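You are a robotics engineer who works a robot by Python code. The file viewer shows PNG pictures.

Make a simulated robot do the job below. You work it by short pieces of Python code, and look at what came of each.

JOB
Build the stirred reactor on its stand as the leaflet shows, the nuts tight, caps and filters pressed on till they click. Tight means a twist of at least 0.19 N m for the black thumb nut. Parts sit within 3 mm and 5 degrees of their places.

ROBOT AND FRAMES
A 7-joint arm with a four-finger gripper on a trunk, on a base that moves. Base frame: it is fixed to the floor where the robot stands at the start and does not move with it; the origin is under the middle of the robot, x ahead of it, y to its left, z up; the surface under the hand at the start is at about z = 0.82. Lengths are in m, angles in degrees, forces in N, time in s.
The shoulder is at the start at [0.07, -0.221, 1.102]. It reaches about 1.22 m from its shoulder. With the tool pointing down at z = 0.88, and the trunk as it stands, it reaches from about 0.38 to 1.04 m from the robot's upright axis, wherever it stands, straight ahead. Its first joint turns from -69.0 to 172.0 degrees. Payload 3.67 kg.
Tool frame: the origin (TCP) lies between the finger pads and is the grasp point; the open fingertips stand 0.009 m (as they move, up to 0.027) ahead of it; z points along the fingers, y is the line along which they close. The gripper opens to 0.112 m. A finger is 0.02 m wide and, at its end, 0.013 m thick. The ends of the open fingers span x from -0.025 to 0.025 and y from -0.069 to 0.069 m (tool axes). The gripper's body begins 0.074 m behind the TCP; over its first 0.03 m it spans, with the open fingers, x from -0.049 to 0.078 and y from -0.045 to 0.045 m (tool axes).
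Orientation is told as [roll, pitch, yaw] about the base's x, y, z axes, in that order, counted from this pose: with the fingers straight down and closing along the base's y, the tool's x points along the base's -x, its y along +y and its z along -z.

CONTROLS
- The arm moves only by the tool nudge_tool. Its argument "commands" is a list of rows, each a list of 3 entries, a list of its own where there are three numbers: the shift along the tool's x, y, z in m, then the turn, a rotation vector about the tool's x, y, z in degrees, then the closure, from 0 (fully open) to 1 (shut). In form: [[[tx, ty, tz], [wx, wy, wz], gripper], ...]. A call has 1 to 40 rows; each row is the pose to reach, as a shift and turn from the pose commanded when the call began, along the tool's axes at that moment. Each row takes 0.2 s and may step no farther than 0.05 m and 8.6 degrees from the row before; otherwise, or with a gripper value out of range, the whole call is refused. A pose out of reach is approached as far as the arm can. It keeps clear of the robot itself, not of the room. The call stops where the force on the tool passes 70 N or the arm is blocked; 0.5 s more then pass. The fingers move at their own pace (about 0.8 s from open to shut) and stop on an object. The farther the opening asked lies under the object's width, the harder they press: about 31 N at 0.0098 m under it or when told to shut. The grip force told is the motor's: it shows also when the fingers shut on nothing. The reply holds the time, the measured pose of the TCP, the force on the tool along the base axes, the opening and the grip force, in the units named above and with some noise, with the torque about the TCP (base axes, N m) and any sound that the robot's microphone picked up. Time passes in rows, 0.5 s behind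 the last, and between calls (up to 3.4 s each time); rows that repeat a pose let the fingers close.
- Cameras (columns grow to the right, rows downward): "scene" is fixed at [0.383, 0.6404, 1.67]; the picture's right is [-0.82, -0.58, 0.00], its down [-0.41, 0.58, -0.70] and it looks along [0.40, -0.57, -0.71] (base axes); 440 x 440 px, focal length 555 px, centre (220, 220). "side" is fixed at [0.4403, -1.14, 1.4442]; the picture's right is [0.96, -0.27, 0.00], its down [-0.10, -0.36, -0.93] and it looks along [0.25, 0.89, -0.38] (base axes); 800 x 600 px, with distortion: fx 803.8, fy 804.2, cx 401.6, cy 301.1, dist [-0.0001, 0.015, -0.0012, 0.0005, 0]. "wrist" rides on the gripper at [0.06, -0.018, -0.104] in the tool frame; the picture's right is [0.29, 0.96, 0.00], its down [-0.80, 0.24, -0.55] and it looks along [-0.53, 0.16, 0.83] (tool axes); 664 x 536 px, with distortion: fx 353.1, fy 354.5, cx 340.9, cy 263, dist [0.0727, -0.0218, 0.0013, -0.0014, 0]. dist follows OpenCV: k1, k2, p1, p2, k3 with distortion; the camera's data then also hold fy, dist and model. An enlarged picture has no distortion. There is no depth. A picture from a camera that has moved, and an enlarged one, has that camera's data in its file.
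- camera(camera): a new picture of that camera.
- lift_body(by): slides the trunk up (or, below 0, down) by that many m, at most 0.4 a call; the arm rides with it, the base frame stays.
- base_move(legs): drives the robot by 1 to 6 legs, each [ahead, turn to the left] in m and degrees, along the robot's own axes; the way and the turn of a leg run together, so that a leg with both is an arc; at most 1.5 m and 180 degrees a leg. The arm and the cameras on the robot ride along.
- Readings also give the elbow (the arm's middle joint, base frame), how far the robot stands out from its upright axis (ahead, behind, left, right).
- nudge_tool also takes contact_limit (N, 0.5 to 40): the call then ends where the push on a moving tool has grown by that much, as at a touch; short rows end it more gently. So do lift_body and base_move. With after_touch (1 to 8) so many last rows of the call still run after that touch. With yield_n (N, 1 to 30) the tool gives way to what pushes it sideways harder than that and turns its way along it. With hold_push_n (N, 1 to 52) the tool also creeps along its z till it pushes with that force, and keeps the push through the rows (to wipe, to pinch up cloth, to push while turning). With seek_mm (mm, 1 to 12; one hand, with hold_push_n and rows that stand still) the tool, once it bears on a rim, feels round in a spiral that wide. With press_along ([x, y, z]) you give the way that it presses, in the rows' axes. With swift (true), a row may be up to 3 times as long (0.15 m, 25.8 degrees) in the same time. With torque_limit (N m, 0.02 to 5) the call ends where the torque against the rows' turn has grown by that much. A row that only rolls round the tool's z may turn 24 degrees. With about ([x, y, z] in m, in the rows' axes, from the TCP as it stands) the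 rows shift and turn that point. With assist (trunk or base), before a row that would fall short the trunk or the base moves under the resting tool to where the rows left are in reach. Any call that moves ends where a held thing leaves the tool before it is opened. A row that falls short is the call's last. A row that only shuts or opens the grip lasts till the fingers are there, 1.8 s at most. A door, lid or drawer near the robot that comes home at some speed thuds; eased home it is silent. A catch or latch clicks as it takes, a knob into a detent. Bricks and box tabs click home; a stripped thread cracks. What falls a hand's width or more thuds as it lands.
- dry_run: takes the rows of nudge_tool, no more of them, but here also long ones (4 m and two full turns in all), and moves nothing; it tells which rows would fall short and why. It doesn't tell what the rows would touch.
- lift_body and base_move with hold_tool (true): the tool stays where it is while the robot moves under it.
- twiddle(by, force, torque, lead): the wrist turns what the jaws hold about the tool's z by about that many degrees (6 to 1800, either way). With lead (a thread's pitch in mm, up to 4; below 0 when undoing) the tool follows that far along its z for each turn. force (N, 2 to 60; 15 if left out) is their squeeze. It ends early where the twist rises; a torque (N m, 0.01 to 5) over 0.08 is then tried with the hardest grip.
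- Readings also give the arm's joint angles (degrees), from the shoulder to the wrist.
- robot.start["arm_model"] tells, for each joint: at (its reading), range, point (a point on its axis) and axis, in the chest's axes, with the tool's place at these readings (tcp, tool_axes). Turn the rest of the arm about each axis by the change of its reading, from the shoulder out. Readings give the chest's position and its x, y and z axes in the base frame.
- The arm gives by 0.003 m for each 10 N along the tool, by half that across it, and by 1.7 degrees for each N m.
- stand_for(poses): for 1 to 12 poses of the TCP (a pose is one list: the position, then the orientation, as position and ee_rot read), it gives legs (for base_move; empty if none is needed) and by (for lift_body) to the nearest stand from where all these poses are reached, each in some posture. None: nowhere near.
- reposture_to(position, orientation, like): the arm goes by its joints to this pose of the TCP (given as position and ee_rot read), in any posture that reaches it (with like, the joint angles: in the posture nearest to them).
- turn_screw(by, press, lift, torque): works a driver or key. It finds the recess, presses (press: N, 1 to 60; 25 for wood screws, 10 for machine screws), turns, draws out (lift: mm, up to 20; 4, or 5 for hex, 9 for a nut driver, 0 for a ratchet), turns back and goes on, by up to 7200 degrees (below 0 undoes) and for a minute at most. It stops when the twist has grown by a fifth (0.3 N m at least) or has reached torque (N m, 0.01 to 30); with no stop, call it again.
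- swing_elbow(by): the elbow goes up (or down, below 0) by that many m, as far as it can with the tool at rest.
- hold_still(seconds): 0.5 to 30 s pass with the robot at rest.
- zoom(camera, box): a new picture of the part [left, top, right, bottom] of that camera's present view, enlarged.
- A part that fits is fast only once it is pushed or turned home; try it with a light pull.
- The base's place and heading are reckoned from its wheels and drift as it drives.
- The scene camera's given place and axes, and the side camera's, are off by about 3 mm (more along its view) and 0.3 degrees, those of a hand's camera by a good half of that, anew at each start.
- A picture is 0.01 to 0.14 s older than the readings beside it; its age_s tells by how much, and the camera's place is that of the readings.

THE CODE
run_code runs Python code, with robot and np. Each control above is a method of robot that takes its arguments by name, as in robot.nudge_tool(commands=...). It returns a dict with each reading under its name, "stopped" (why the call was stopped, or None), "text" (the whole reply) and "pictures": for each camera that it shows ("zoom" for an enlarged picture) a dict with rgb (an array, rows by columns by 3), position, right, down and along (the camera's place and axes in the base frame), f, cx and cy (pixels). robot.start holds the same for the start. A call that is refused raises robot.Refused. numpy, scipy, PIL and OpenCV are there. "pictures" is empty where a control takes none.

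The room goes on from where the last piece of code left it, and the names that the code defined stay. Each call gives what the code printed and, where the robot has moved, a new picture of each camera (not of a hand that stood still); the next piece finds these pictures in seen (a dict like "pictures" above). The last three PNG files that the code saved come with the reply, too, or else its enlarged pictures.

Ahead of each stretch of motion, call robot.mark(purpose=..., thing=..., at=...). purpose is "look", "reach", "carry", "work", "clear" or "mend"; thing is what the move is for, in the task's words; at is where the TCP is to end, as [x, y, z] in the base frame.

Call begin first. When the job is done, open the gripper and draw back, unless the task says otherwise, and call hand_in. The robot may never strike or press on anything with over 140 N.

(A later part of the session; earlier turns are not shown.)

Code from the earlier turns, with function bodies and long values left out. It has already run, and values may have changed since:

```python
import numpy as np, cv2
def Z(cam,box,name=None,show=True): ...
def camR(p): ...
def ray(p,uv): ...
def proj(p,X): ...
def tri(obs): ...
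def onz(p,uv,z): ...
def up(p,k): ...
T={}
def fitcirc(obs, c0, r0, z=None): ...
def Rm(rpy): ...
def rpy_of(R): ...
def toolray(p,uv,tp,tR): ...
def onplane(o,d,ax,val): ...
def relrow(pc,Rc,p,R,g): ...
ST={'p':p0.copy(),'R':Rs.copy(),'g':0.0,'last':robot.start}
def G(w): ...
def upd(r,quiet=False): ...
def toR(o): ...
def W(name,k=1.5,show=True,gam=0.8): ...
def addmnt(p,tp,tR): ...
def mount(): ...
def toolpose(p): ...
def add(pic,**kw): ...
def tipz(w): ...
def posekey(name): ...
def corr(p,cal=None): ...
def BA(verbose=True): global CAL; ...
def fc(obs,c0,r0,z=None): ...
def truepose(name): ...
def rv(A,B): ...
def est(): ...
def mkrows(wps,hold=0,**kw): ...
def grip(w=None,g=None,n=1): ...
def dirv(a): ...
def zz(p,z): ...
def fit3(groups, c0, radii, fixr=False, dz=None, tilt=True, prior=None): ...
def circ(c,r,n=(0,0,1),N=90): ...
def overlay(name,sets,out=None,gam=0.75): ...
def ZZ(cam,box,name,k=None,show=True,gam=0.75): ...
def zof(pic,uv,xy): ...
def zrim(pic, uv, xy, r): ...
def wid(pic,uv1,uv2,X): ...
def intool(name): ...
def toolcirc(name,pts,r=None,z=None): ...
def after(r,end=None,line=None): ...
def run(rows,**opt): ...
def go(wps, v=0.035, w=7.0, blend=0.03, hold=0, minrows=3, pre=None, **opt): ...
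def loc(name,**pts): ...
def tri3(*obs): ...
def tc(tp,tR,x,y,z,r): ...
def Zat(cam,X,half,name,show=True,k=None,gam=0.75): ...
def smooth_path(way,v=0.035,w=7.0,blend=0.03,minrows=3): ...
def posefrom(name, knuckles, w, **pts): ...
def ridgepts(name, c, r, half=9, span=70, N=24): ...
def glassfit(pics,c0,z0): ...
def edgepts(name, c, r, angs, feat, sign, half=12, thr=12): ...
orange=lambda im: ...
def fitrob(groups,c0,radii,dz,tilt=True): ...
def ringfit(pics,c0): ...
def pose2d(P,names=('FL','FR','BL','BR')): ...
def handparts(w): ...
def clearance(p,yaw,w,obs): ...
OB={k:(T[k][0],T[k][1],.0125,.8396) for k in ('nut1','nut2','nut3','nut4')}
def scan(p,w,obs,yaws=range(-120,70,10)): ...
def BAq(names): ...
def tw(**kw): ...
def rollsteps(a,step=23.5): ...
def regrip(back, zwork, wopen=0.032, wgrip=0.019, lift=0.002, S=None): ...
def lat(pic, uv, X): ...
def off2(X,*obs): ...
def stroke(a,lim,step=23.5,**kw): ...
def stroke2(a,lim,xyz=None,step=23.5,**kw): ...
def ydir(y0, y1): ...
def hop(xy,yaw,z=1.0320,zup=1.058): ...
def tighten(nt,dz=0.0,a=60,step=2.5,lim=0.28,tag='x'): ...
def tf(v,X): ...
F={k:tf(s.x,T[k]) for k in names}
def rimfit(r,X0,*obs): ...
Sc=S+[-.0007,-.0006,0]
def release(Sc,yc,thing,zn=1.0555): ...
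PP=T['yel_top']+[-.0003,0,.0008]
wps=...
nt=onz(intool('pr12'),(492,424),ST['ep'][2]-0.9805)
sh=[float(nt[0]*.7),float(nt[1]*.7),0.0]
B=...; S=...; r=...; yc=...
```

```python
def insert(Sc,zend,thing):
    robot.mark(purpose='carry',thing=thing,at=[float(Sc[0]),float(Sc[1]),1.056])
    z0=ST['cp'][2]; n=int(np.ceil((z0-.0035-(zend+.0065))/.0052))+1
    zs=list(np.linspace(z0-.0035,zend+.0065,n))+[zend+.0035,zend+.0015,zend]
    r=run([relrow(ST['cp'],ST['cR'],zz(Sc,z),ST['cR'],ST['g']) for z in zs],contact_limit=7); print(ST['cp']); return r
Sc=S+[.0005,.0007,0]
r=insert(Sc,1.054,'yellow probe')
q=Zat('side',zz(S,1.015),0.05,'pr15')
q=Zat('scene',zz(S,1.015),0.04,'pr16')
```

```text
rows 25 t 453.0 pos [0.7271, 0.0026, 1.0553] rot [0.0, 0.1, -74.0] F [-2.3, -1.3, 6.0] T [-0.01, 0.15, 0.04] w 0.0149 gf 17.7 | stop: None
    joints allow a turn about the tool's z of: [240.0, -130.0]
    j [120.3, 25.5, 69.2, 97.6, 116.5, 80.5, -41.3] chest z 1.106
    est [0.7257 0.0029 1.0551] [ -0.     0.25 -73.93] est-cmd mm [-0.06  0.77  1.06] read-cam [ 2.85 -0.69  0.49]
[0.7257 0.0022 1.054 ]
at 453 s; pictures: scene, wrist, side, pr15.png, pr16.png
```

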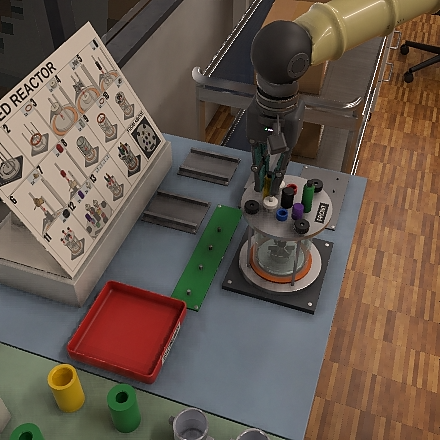

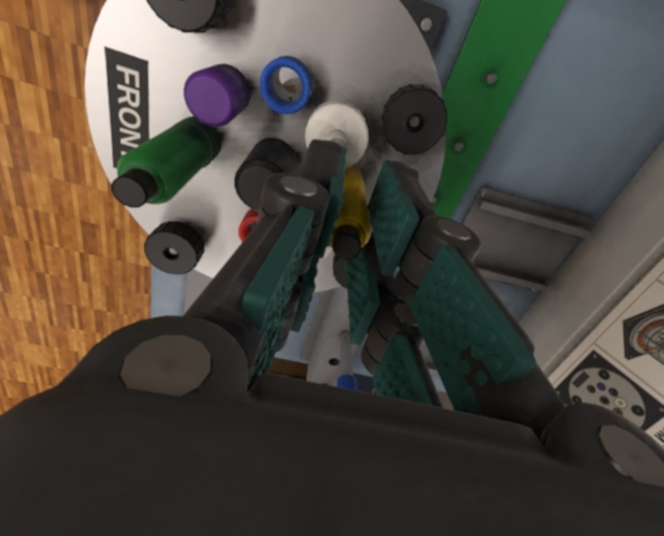

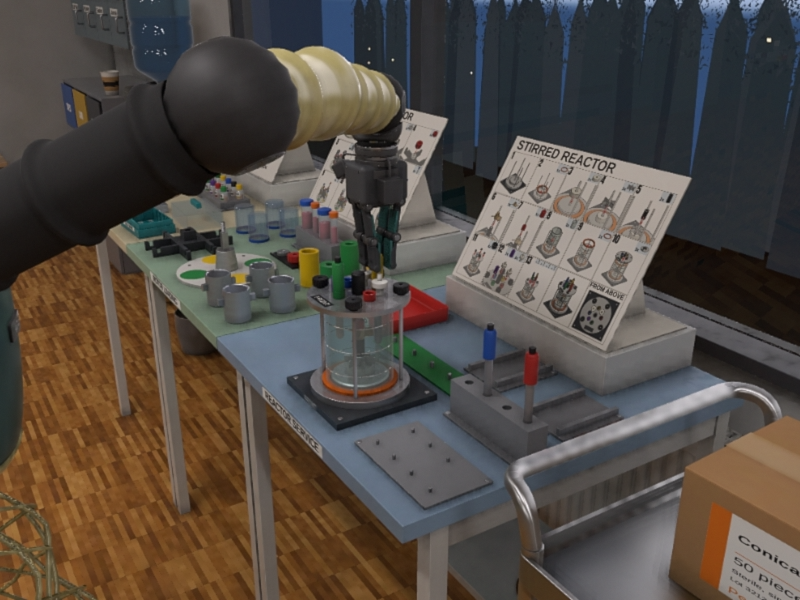

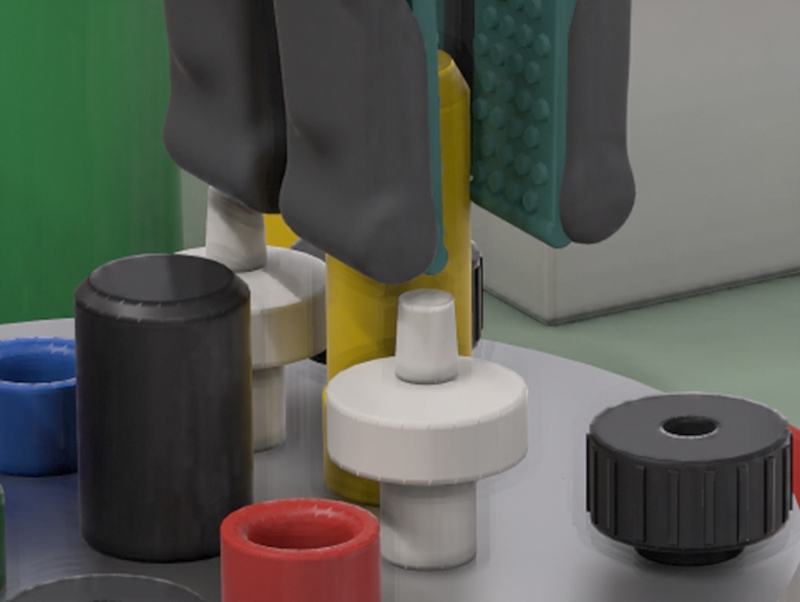

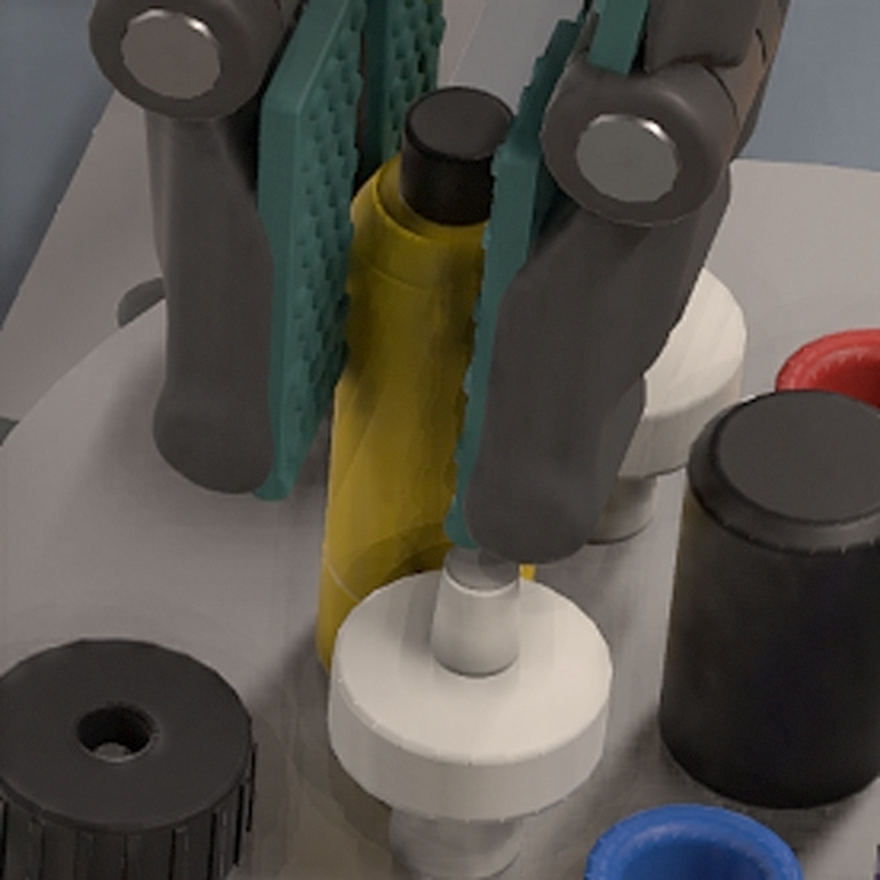

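```python
print('top z',zof('pr16',(460,122),B))
r=release(Sc,yc,'yellow probe',zn=1.0556)
PP=T['red_top']+[0,0,.0012]
robot.mark(purpose='reach',thing='red probe',at=[float(x) for x in PP])
wps=[([0.735,-0.015,1.103],-71,G(.030)),([0.85,-0.23,1.085],-35,None),(zz(PP,1.05),-29,None),(PP+[0,0,.03],-29,None),(PP+[0,0,.008],-29,None),(PP,-29,None)]
r=go(wps,v=0.030,w=8.2,blend=0.02)
q=ZZ('wrist',[280,150,420,330],'pr17')
```

```text
top z 1.0534593784473345
rows 6 t 455.0 pos [0.726, 0.0022, 1.093] rot [0.0, -0.1, -73.9] F [-0.7, -0.2, -0.4] T [0.01, -0.03, 0.0] w 0.0279 gf 0.1 | stop: None
    joints allow a turn about the tool's z of: [240.0, -130.0]
    j [122.3, 25.3, 70.4, 95.8, 118.4, 83.2, -42.3] chest z 1.1059
    est [0.7265 0.0029 1.0922] [  0.06  -0.08 -73.89] est-cmd mm [ 0.75  0.71 -0.81] read-cam [-0.97 -1.36  1.62]
rows 17 t 458.7 pos [0.8704, -0.2613, 0.9913] rot [-0.1, -0.1, -28.9] F [0.1, -0.8, -0.5] T [0.0, -0.01, -0.02] w 0.0301 gf 0.0 | stop: None
    joints allow a turn about the tool's z of: [310.0, -60.0]
    j [110.8, 39.5, 68.7, 81.1, 106.8, 85.2, -113.2] chest z 1.1059
    est [ 0.8701 -0.2607  0.9918] [ -0.13  -0.08 -28.84] est-cmd mm [1.33 1.19 0.13] read-cam [ 0.58 -1.23 -1.03]
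at 459 s; pictures: scene, wrist, side, pr17.png
```

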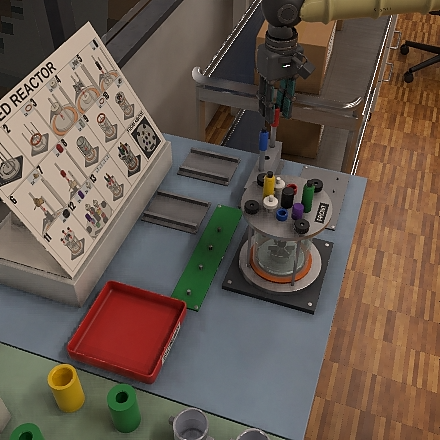

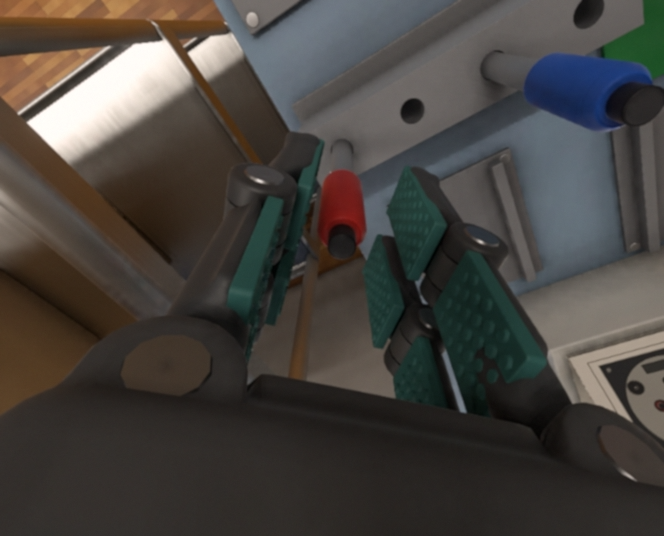

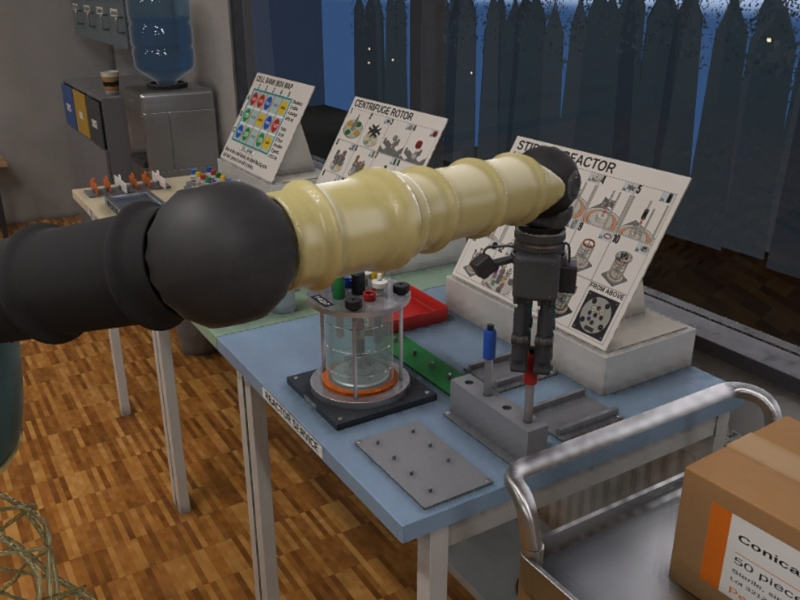

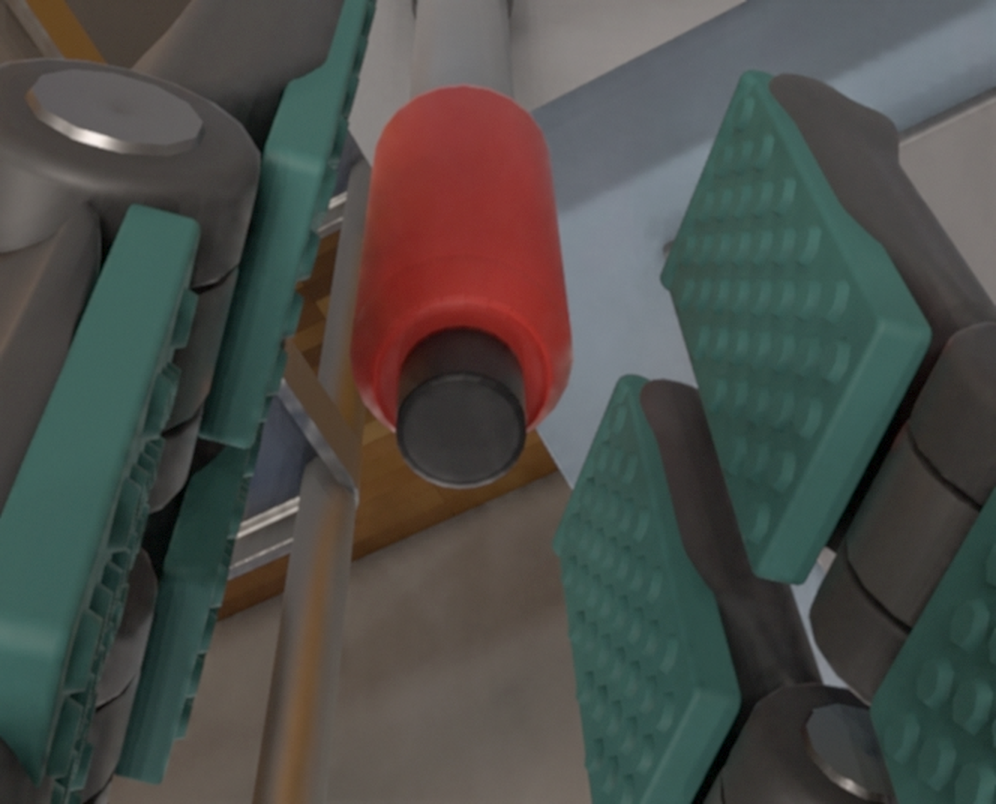

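```python
nt=onz(intool('pr17'),(461,430),ST['ep'][2]-0.9903); print('top in tool',nt)
sh=[float(nt[0]*.7),float(nt[1]*.7),0.0]
r=run([[sh,[0,0,0],G(.0075)]])
zc=ST['ep'][2]
if 0.013<r['width']<0.0175:
    OB.pop('red',None)
    p=ST['cp'].copy()
    S=zz(F['Lr'],0); B=zz(S,1.002); H=zz(S,1.181); yc=-29
    robot.mark(purpose='carry',thing='red probe',at=[float(S[0]),float(S[1]),1.056])
    r=go([(zz(p,p[2]+.012),yc,None),(zz(p,p[2]+.035),yc,None),(zz(p,1.09),yc,None),([0.795,-0.195,1.205],yc,None),(zz(S,1.214),yc,None),(H+[0,0,.010],yc,None),(H+[0,0,.003],yc,None),(H,yc,None)],v=0.030,blend=0.025)
    q=Zat('side',zz(S,1.02),0.05,'pr18')
    q=Zat('scene',zz(S,1.02),0.04,'pr19')
    q=ZZ('wrist',[290,90,400,200],'pr20')
```

```text
top in tool [-0.0005 -0.0014  0.0015]
rows 1 t 459.7 pos [0.8687, -0.2627, 0.9906] rot [-0.1, -0.1, -28.9] F [0.2, 0.4, -0.2] T [0.01, -0.01, 0.03] w 0.0147 gf 18.4 | stop: None
    joints allow a turn about the tool's z of: [310.0, -60.0]
    j [110.8, 39.8, 68.6, 81.3, 106.8, 85.1, -113.2] chest z 1.1059
    est [ 0.8692 -0.2624  0.9904] [ -0.1   -0.18 -28.87] est-cmd mm [ 0.61  0.44 -1.27] read-cam [-1.01 -0.54  0.36]
rows 20 t 464.0 pos [0.7026, -0.0381, 1.1804] rot [-0.1, 0.0, -28.9] F [0.6, 0.7, -1.4] T [0.01, 0.0, 0.03] w 0.0147 gf 18.1 | stop: None
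    joints allow a turn about the tool's z of: [290.0, -90.0]
    j [124.8, 30.2, 76.7, 96.4, 120.0, 92.1, -87.9] chest z 1.1078
    est [ 0.7027 -0.0382  1.1807] [ -0.06  -0.12 -28.84] est-cmd mm [ 0.45  2.4  -0.3 ] read-cam [-0.15  0.21 -0.59]
at 464 s; pictures: scene, wrist, side, pr18.png, pr19.png, pr20.png
```

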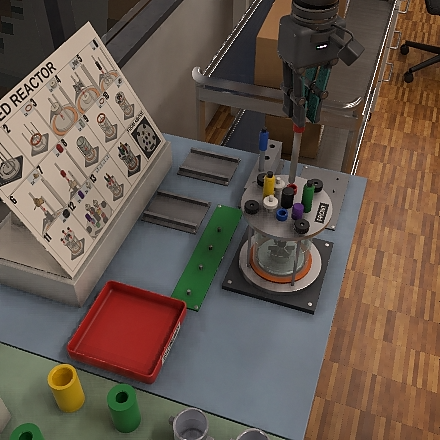

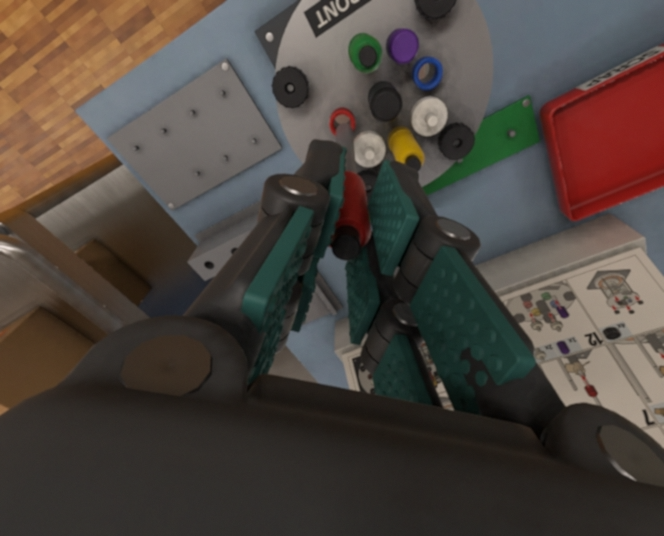

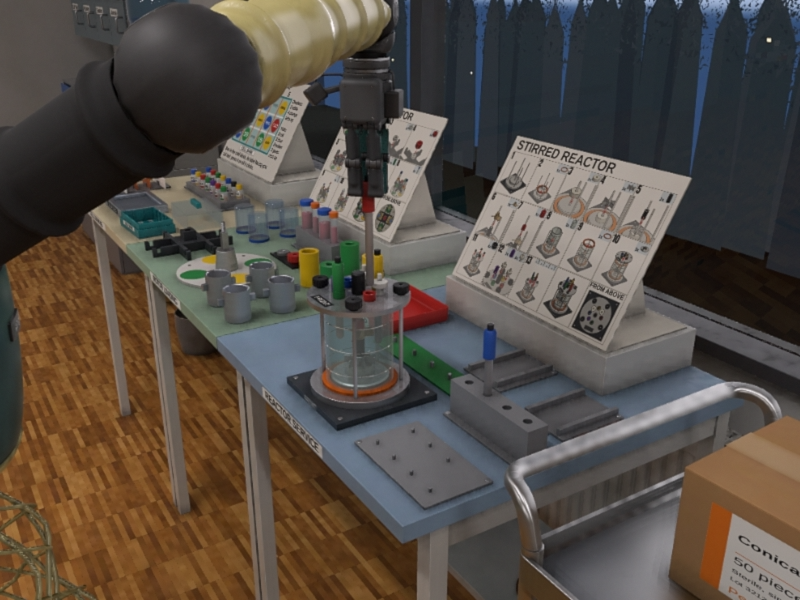

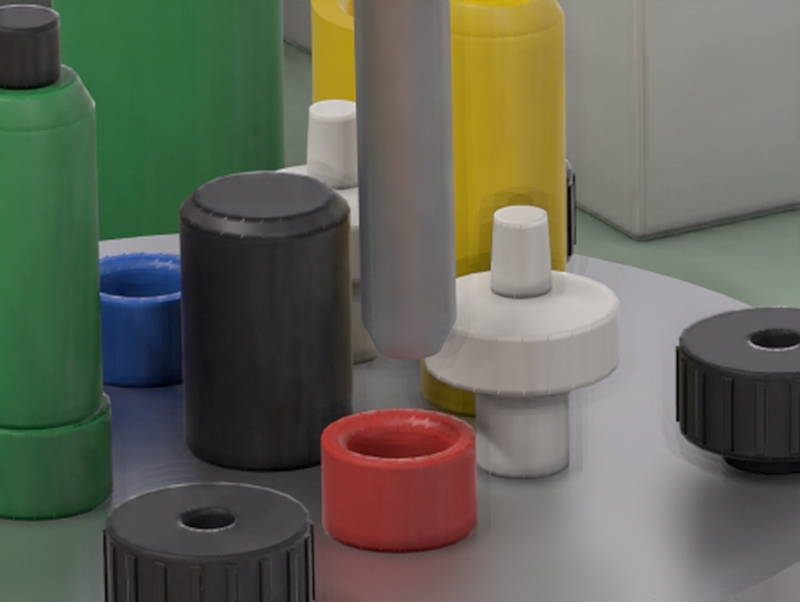

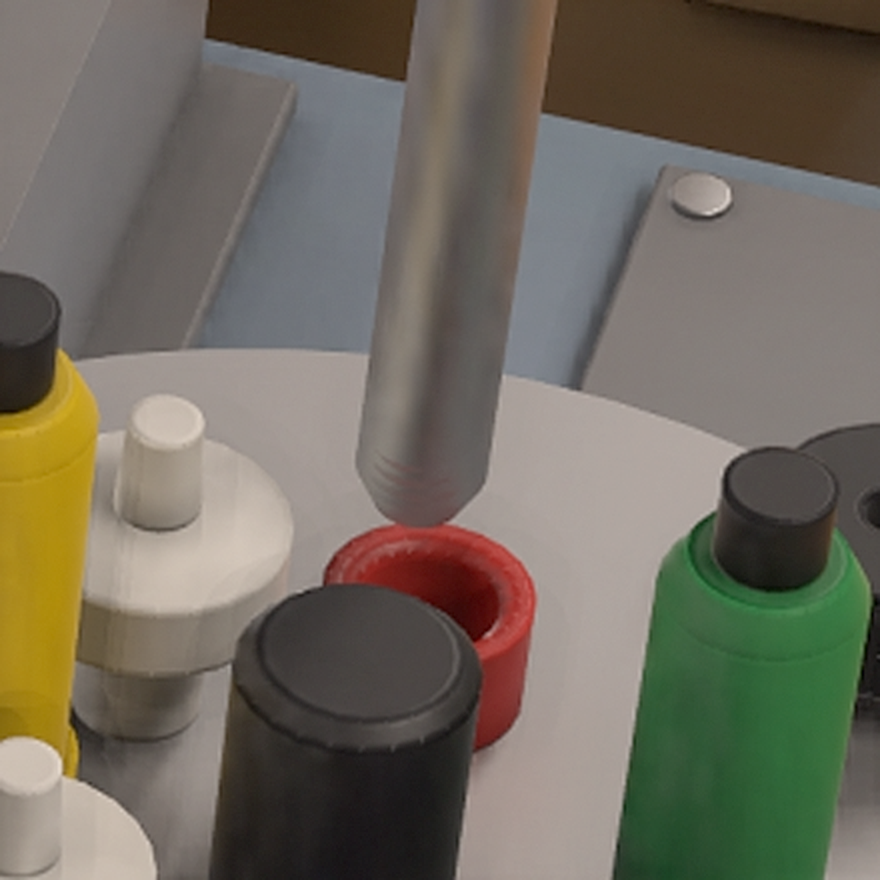

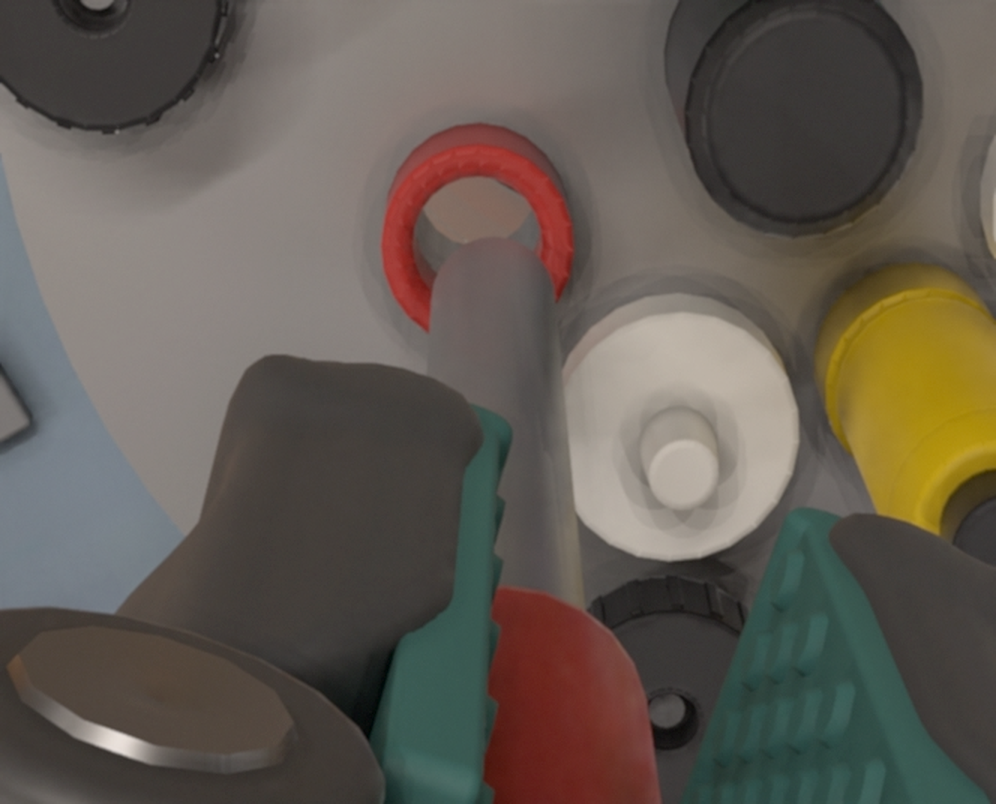

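```python
port=off2(B,('pr18',(398.5,435)),('pr19',(430,595)))
lo=off2(B,('pr18',(409,310)),('pr19',(423.5,455)))
hi=off2(B,('pr18',(402,0)),('pr19',(484,20)))
print('tip z',zrim('pr18',(408,360),B,.004),'rel',(lo-port)*1000,'TCP-port',(ST['ep'][:2]-B[:2])*1000)
```

```text
lateral mm [-0.38  0.43] xy mm [-0.42 -0.12]
lateral mm [ 1.19 -1.79] xy mm [1.48 1.07]
lateral mm [ 0.91 -1.44] xy mm [1.16 0.92]
tip z 1.0140197404080065 rel [1.8934 1.1899] TCP-port [0.4511 2.4016]
at 464 s; pictures: none, as the robot has not moved
```

```python
Sc=S+[-.0014,-.0006,0]
r=insert(Sc,1.0535,'red probe')
q=Zat('side',zz(S,1.02),0.05,'pr21')
```

```text
rows 27 t 469.7 pos [0.7017, -0.0402, 1.0549] rot [0.1, -0.1, -29.0] F [1.5, 1.3, 5.4] T [0.1, 0.07, 0.01] w 0.0147 gf 18.5 | stop: None
    joints allow a turn about the tool's z of: [290.0, -90.0]
    j [118.1, 32.0, 73.1, 103.5, 112.6, 83.6, -84.4] chest z 1.1094
    est [ 0.7017 -0.0406  1.0551] [  0.12  -0.06 -28.85] est-cmd mm [0.88 0.61 1.64] read-cam [-0.01  0.79 -0.49]
[ 0.7008 -0.0412  1.0535]
at 470 s; pictures: scene, wrist, side, pr21.png
```

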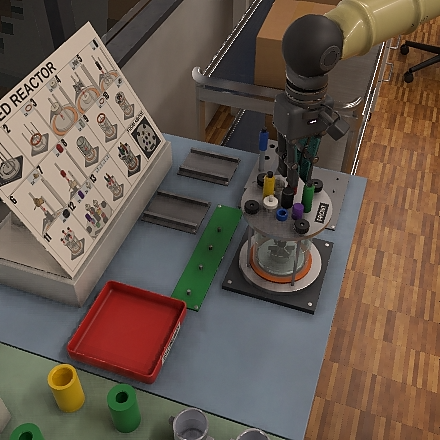

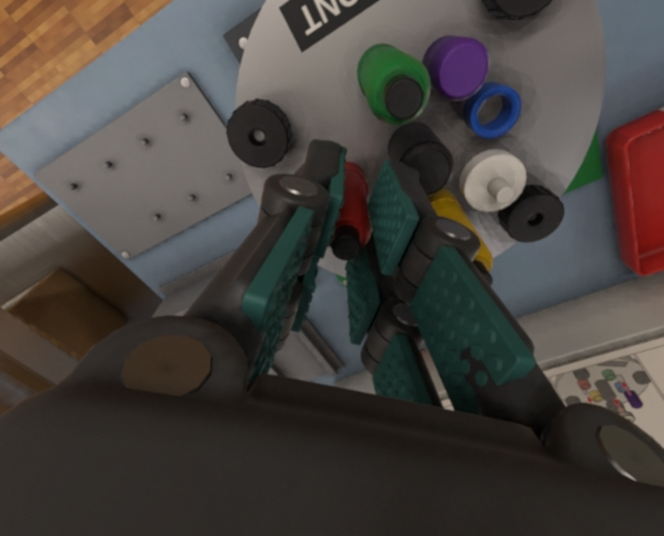

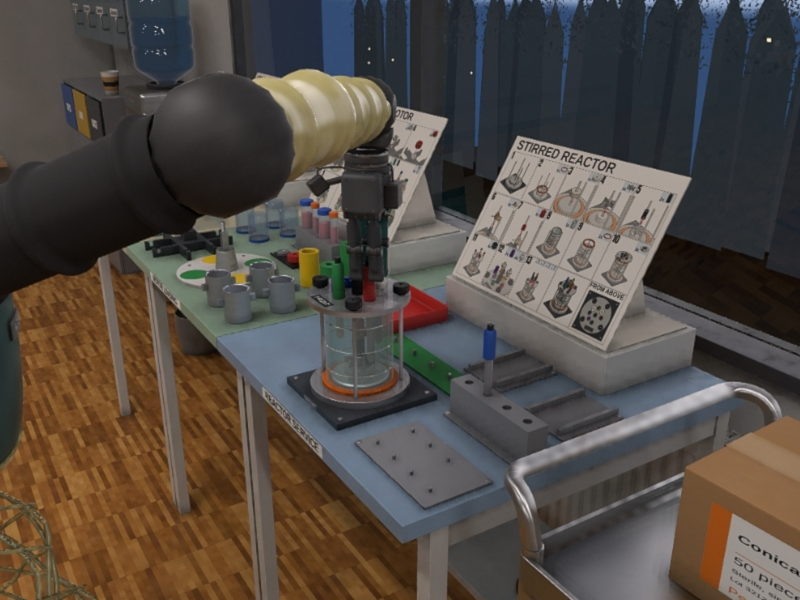

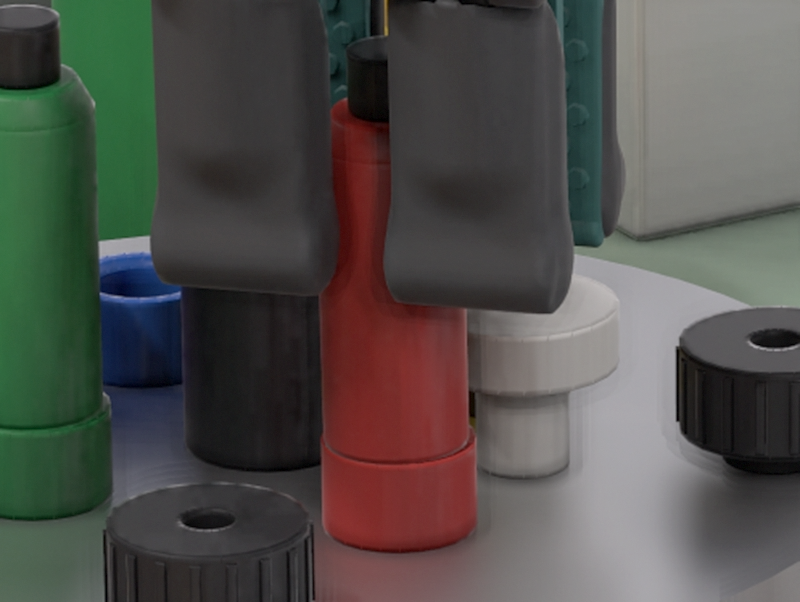

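```python
r=release(Sc+[.0003,.0003,0],yc,'red probe',zn=1.055)
PP=T['blu_top']+[-.0003,0,.0015]
robot.mark(purpose='reach',thing='blue probe',at=[float(x) for x in PP])
wps=[([0.713,-0.052,1.103],-29,G(.030)),([0.825,-0.16,1.085],-29,None),(zz(PP,1.05),-29,None),(PP+[0,0,.03],-29,None),(PP+[0,0,.008],-29,None),(PP,-29,None)]
r=go(wps,v=0.028,w=8.2,blend=0.02)
q=ZZ('wrist',[280,150,420,330],'pr22')
```

```text
rows 6 t 471.5 pos [0.7005, -0.0407, 1.0916] rot [0.1, 0.0, -29.0] F [-0.3, -0.2, 0.0] T [-0.01, -0.01, -0.02] w 0.0278 gf 0.1 | stop: None
    joints allow a turn about the tool's z of: [290.0, -90.0]
    j [120.1, 31.8, 74.3, 102.1, 114.9, 86.0, -85.2] chest z 1.1093
    est [ 0.7003 -0.0408  1.092 ] [  0.06  -0.03 -28.81] est-cmd mm [-0.87  0.1  -0.99] read-cam [ 0.49  0.21 -0.83]
rows 15 t 474.7 pos [0.8437, -0.1745, 0.9916] rot [0.1, 0.0, -29.0] F [0.2, -0.2, 0.2] T [-0.01, 0.03, 0.0] w 0.03 gf 0.1 | stop: None
    joints allow a turn about the tool's z of: [300.0, -70.0]
    j [111.3, 35.5, 69.0, 85.9, 107.9, 83.3, -104.9] chest z 1.1093
    est [ 0.8434 -0.1745  0.9922] [  0.09   0.13 -28.88] est-cmd mm [-0.24  1.19  0.13] read-cam [ 0.53 -0.02 -1.16]
at 475 s; pictures: scene, wrist, side, pr22.png
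```

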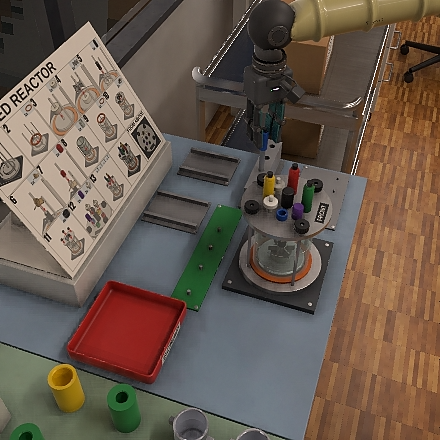

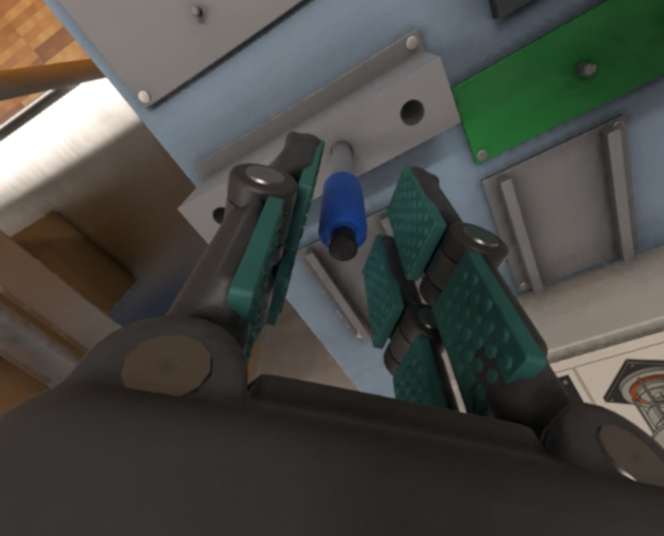

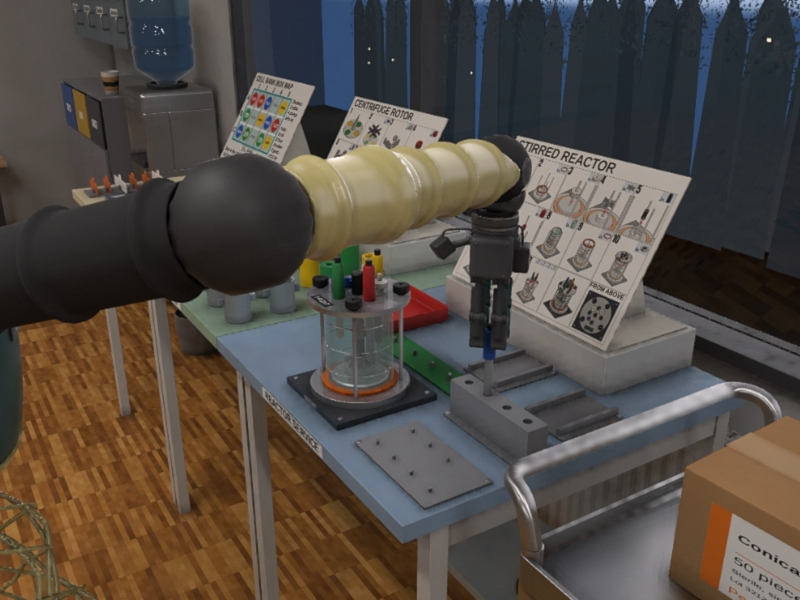

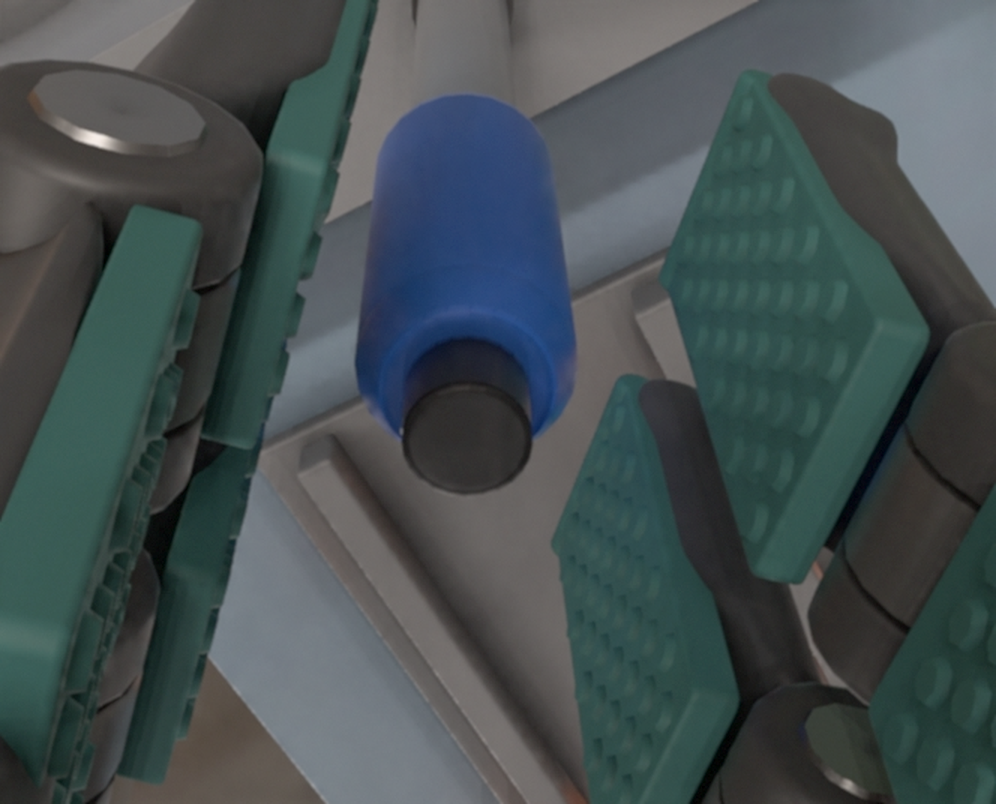

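```python
nt=onz(intool('pr22'),(467,438),ST['ep'][2]-0.9905); print('top in tool',nt)
sh=[float(nt[0]*.6),float(nt[1]*.6),0.0]
r=run([[sh,[0,0,0],G(.0075)]])
zc=ST['ep'][2]
if 0.013<r['width']<0.0175:
    OB.pop('blu',None)
    p=ST['cp'].copy()
    S=zz(F['Lb'],0); B=zz(S,1.002); H=zz(S,1.182); yc=-29
    robot.mark(purpose='carry',thing='blue probe',at=[float(S[0]),float(S[1]),1.056])
    r=go([(zz(p,p[2]+.012),yc,None),(zz(p,p[2]+.035),yc,None),(zz(p,1.10),yc,None),([0.795,-0.115,1.243],yc,None),(zz(S,1.243),yc,None),(H+[0,0,.025],yc,None),(H+[0,0,.010],yc,None),(H+[0,0,.003],yc,None),(H,yc,None)],v=0.030,blend=0.02)
    q=Zat('side',zz(S,1.02),0.05,'pr23')
    q=Zat('scene',zz(S,1.015),0.04,'pr24')
    q=ZZ('wrist',[290,90,400,200],'pr25')
```

```text
top in tool [-0.0011 -0.0007  0.0017]
rows 1 t 475.2 pos [0.8438, -0.175, 0.9912] rot [0.2, 0.1, -28.8] F [-0.2, -0.2, 0.2] T [-0.01, 0.06, -0.02] w 0.0147 gf 19.0 | stop: None
    joints allow a turn about the tool's z of: [300.0, -70.0]
    j [111.2, 35.5, 69.0, 85.8, 107.9, 83.3, -105.0] chest z 1.1093
    est [ 0.8441 -0.1749  0.9906] [  0.08   0.01 -28.98] est-cmd mm [ 0.01  1.46 -1.46] read-cam [-0.54 -0.18  1.22]
rows 22 t 479.8 pos [0.6847, 0.0275, 1.183] rot [0.2, 0.0, -28.8] F [-0.1, -0.4, -0.8] T [0.02, 0.0, -0.02] w 0.0147 gf 18.5 | stop: None
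    joints allow a turn about the tool's z of: [280.0, -90.0]
    j [125.3, 24.7, 77.5, 95.8, 121.9, 90.2, -83.5] chest z 1.1067
    est [0.6843 0.0266 1.1825] [  0.05   0.06 -28.95] est-cmd mm [0.9  2.07 0.52] read-cam [0.86 1.8  0.97]
at 480 s; pictures: scene, wrist, side, pr23.png, pr24.png, pr25.png
```

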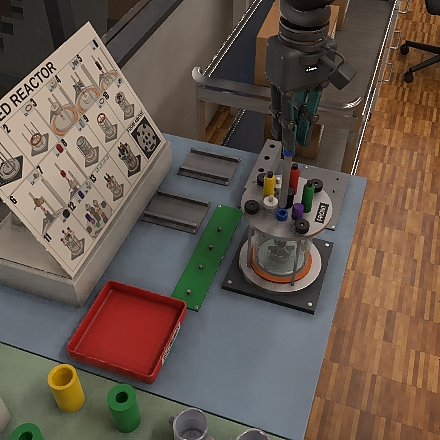

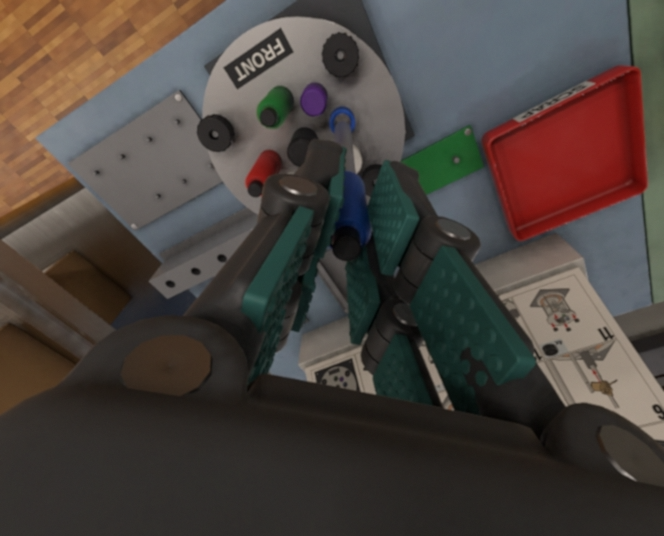

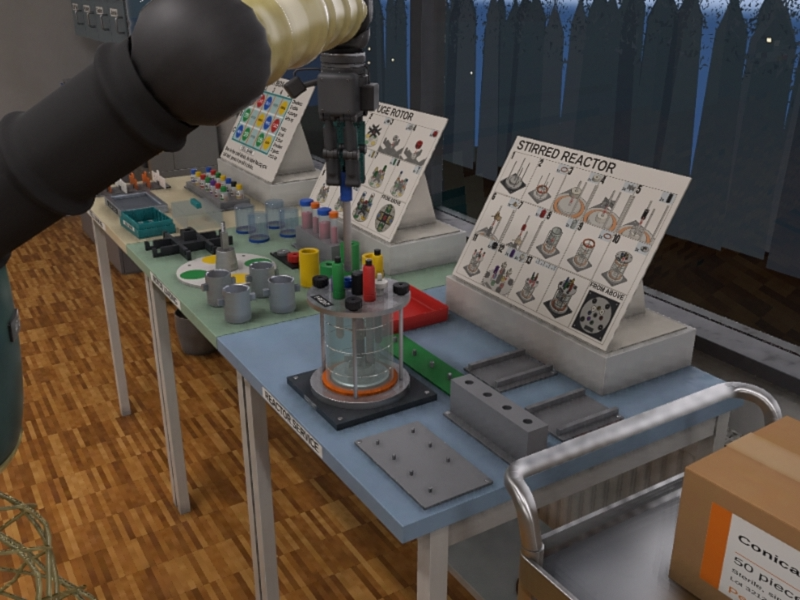

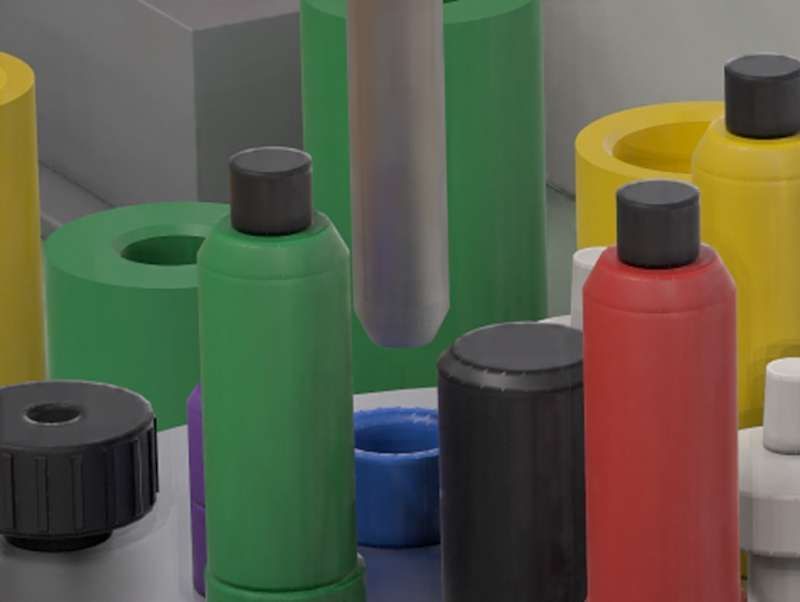

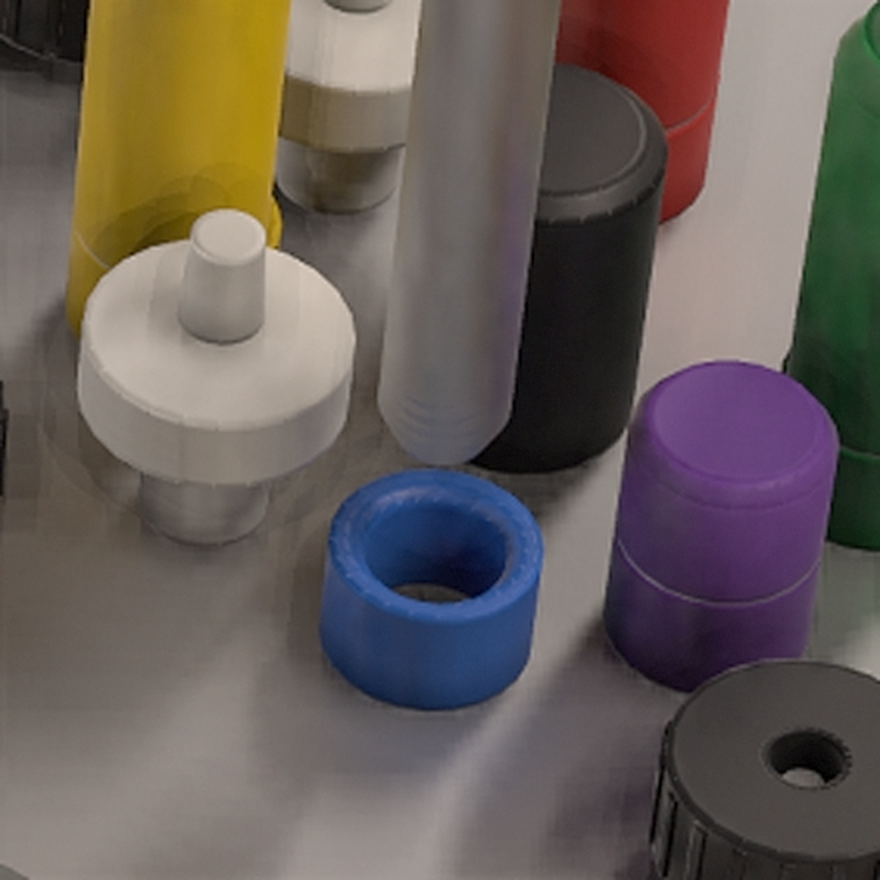

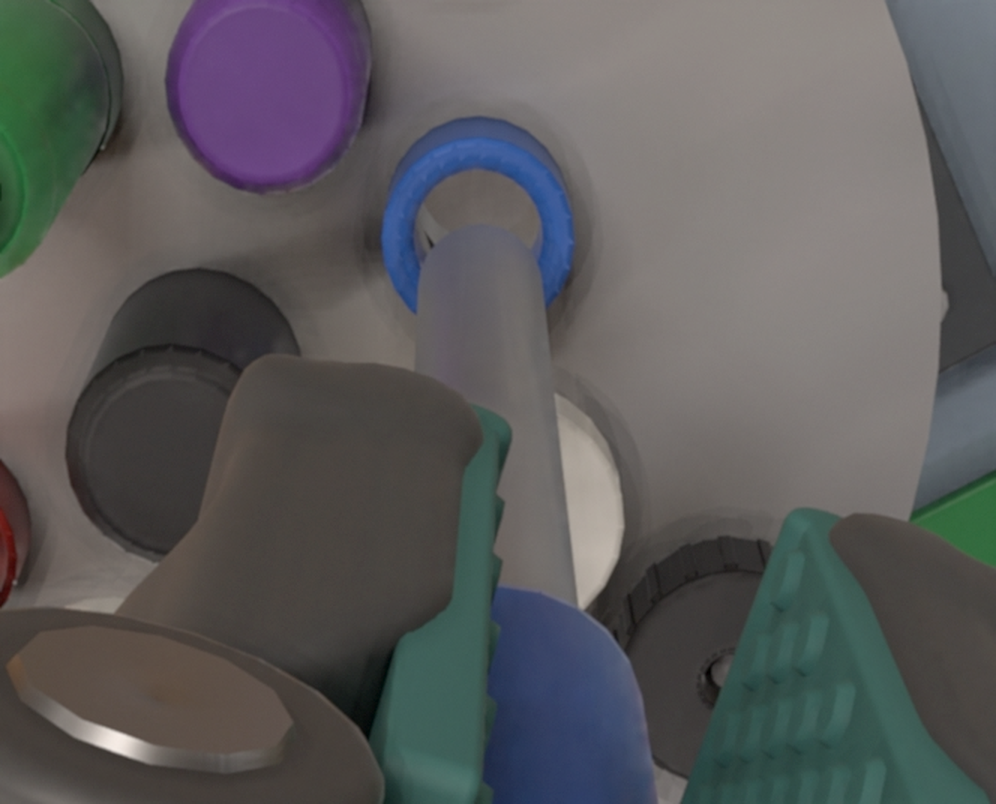

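```python
print('port scene',lat('pr24',(436,543),B)[1]*1000)
lo=off2(B,('pr23',(402,300)),('pr24',(447,395)))
hi=off2(B,('pr23',(395,0)),('pr24',(489,20)))
print('tip z',zrim('pr23',(402,348),B,.004),'TCP-port',(ST['ep'][:2]-B[:2])*1000)
```

```text
port scene 0.2935361797174075
lateral mm [ 0.43 -0.31] xy mm [ 0.41 -0.14]
lateral mm [ 0.54 -0.56] xy mm [0.57 0.09]
tip z 1.0149405758712302 TCP-port [0.8966 2.0736]
at 480 s; pictures: none, as the robot has not moved
```

```python
Sc=S+[-.0004,0,0]
r=insert(Sc,1.0535,'blue probe')
q=Zat('scene',zz(S,1.015),0.04,'pr26')
```

```text
rows 27 t 485.5 pos [0.682, 0.0251, 1.0548] rot [0.2, 0.0, -28.8] F [0.0, 0.9, 2.3] T [0.04, -0.02, 0.01] w 0.0147 gf 18.0 | stop: None
    joints allow a turn about the tool's z of: [280.0, -90.0]
    j [119.2, 25.7, 72.9, 102.9, 114.9, 81.2, -79.8] chest z 1.1067
    est [0.6821 0.0252 1.0542] [  0.19  -0.05 -28.95] est-cmd mm [-0.86  0.65  0.75] read-cam [-0.24 -0.15  1.11]
[0.683  0.0245 1.0535]
at 486 s; pictures: scene, wrist, side, pr26.png
```

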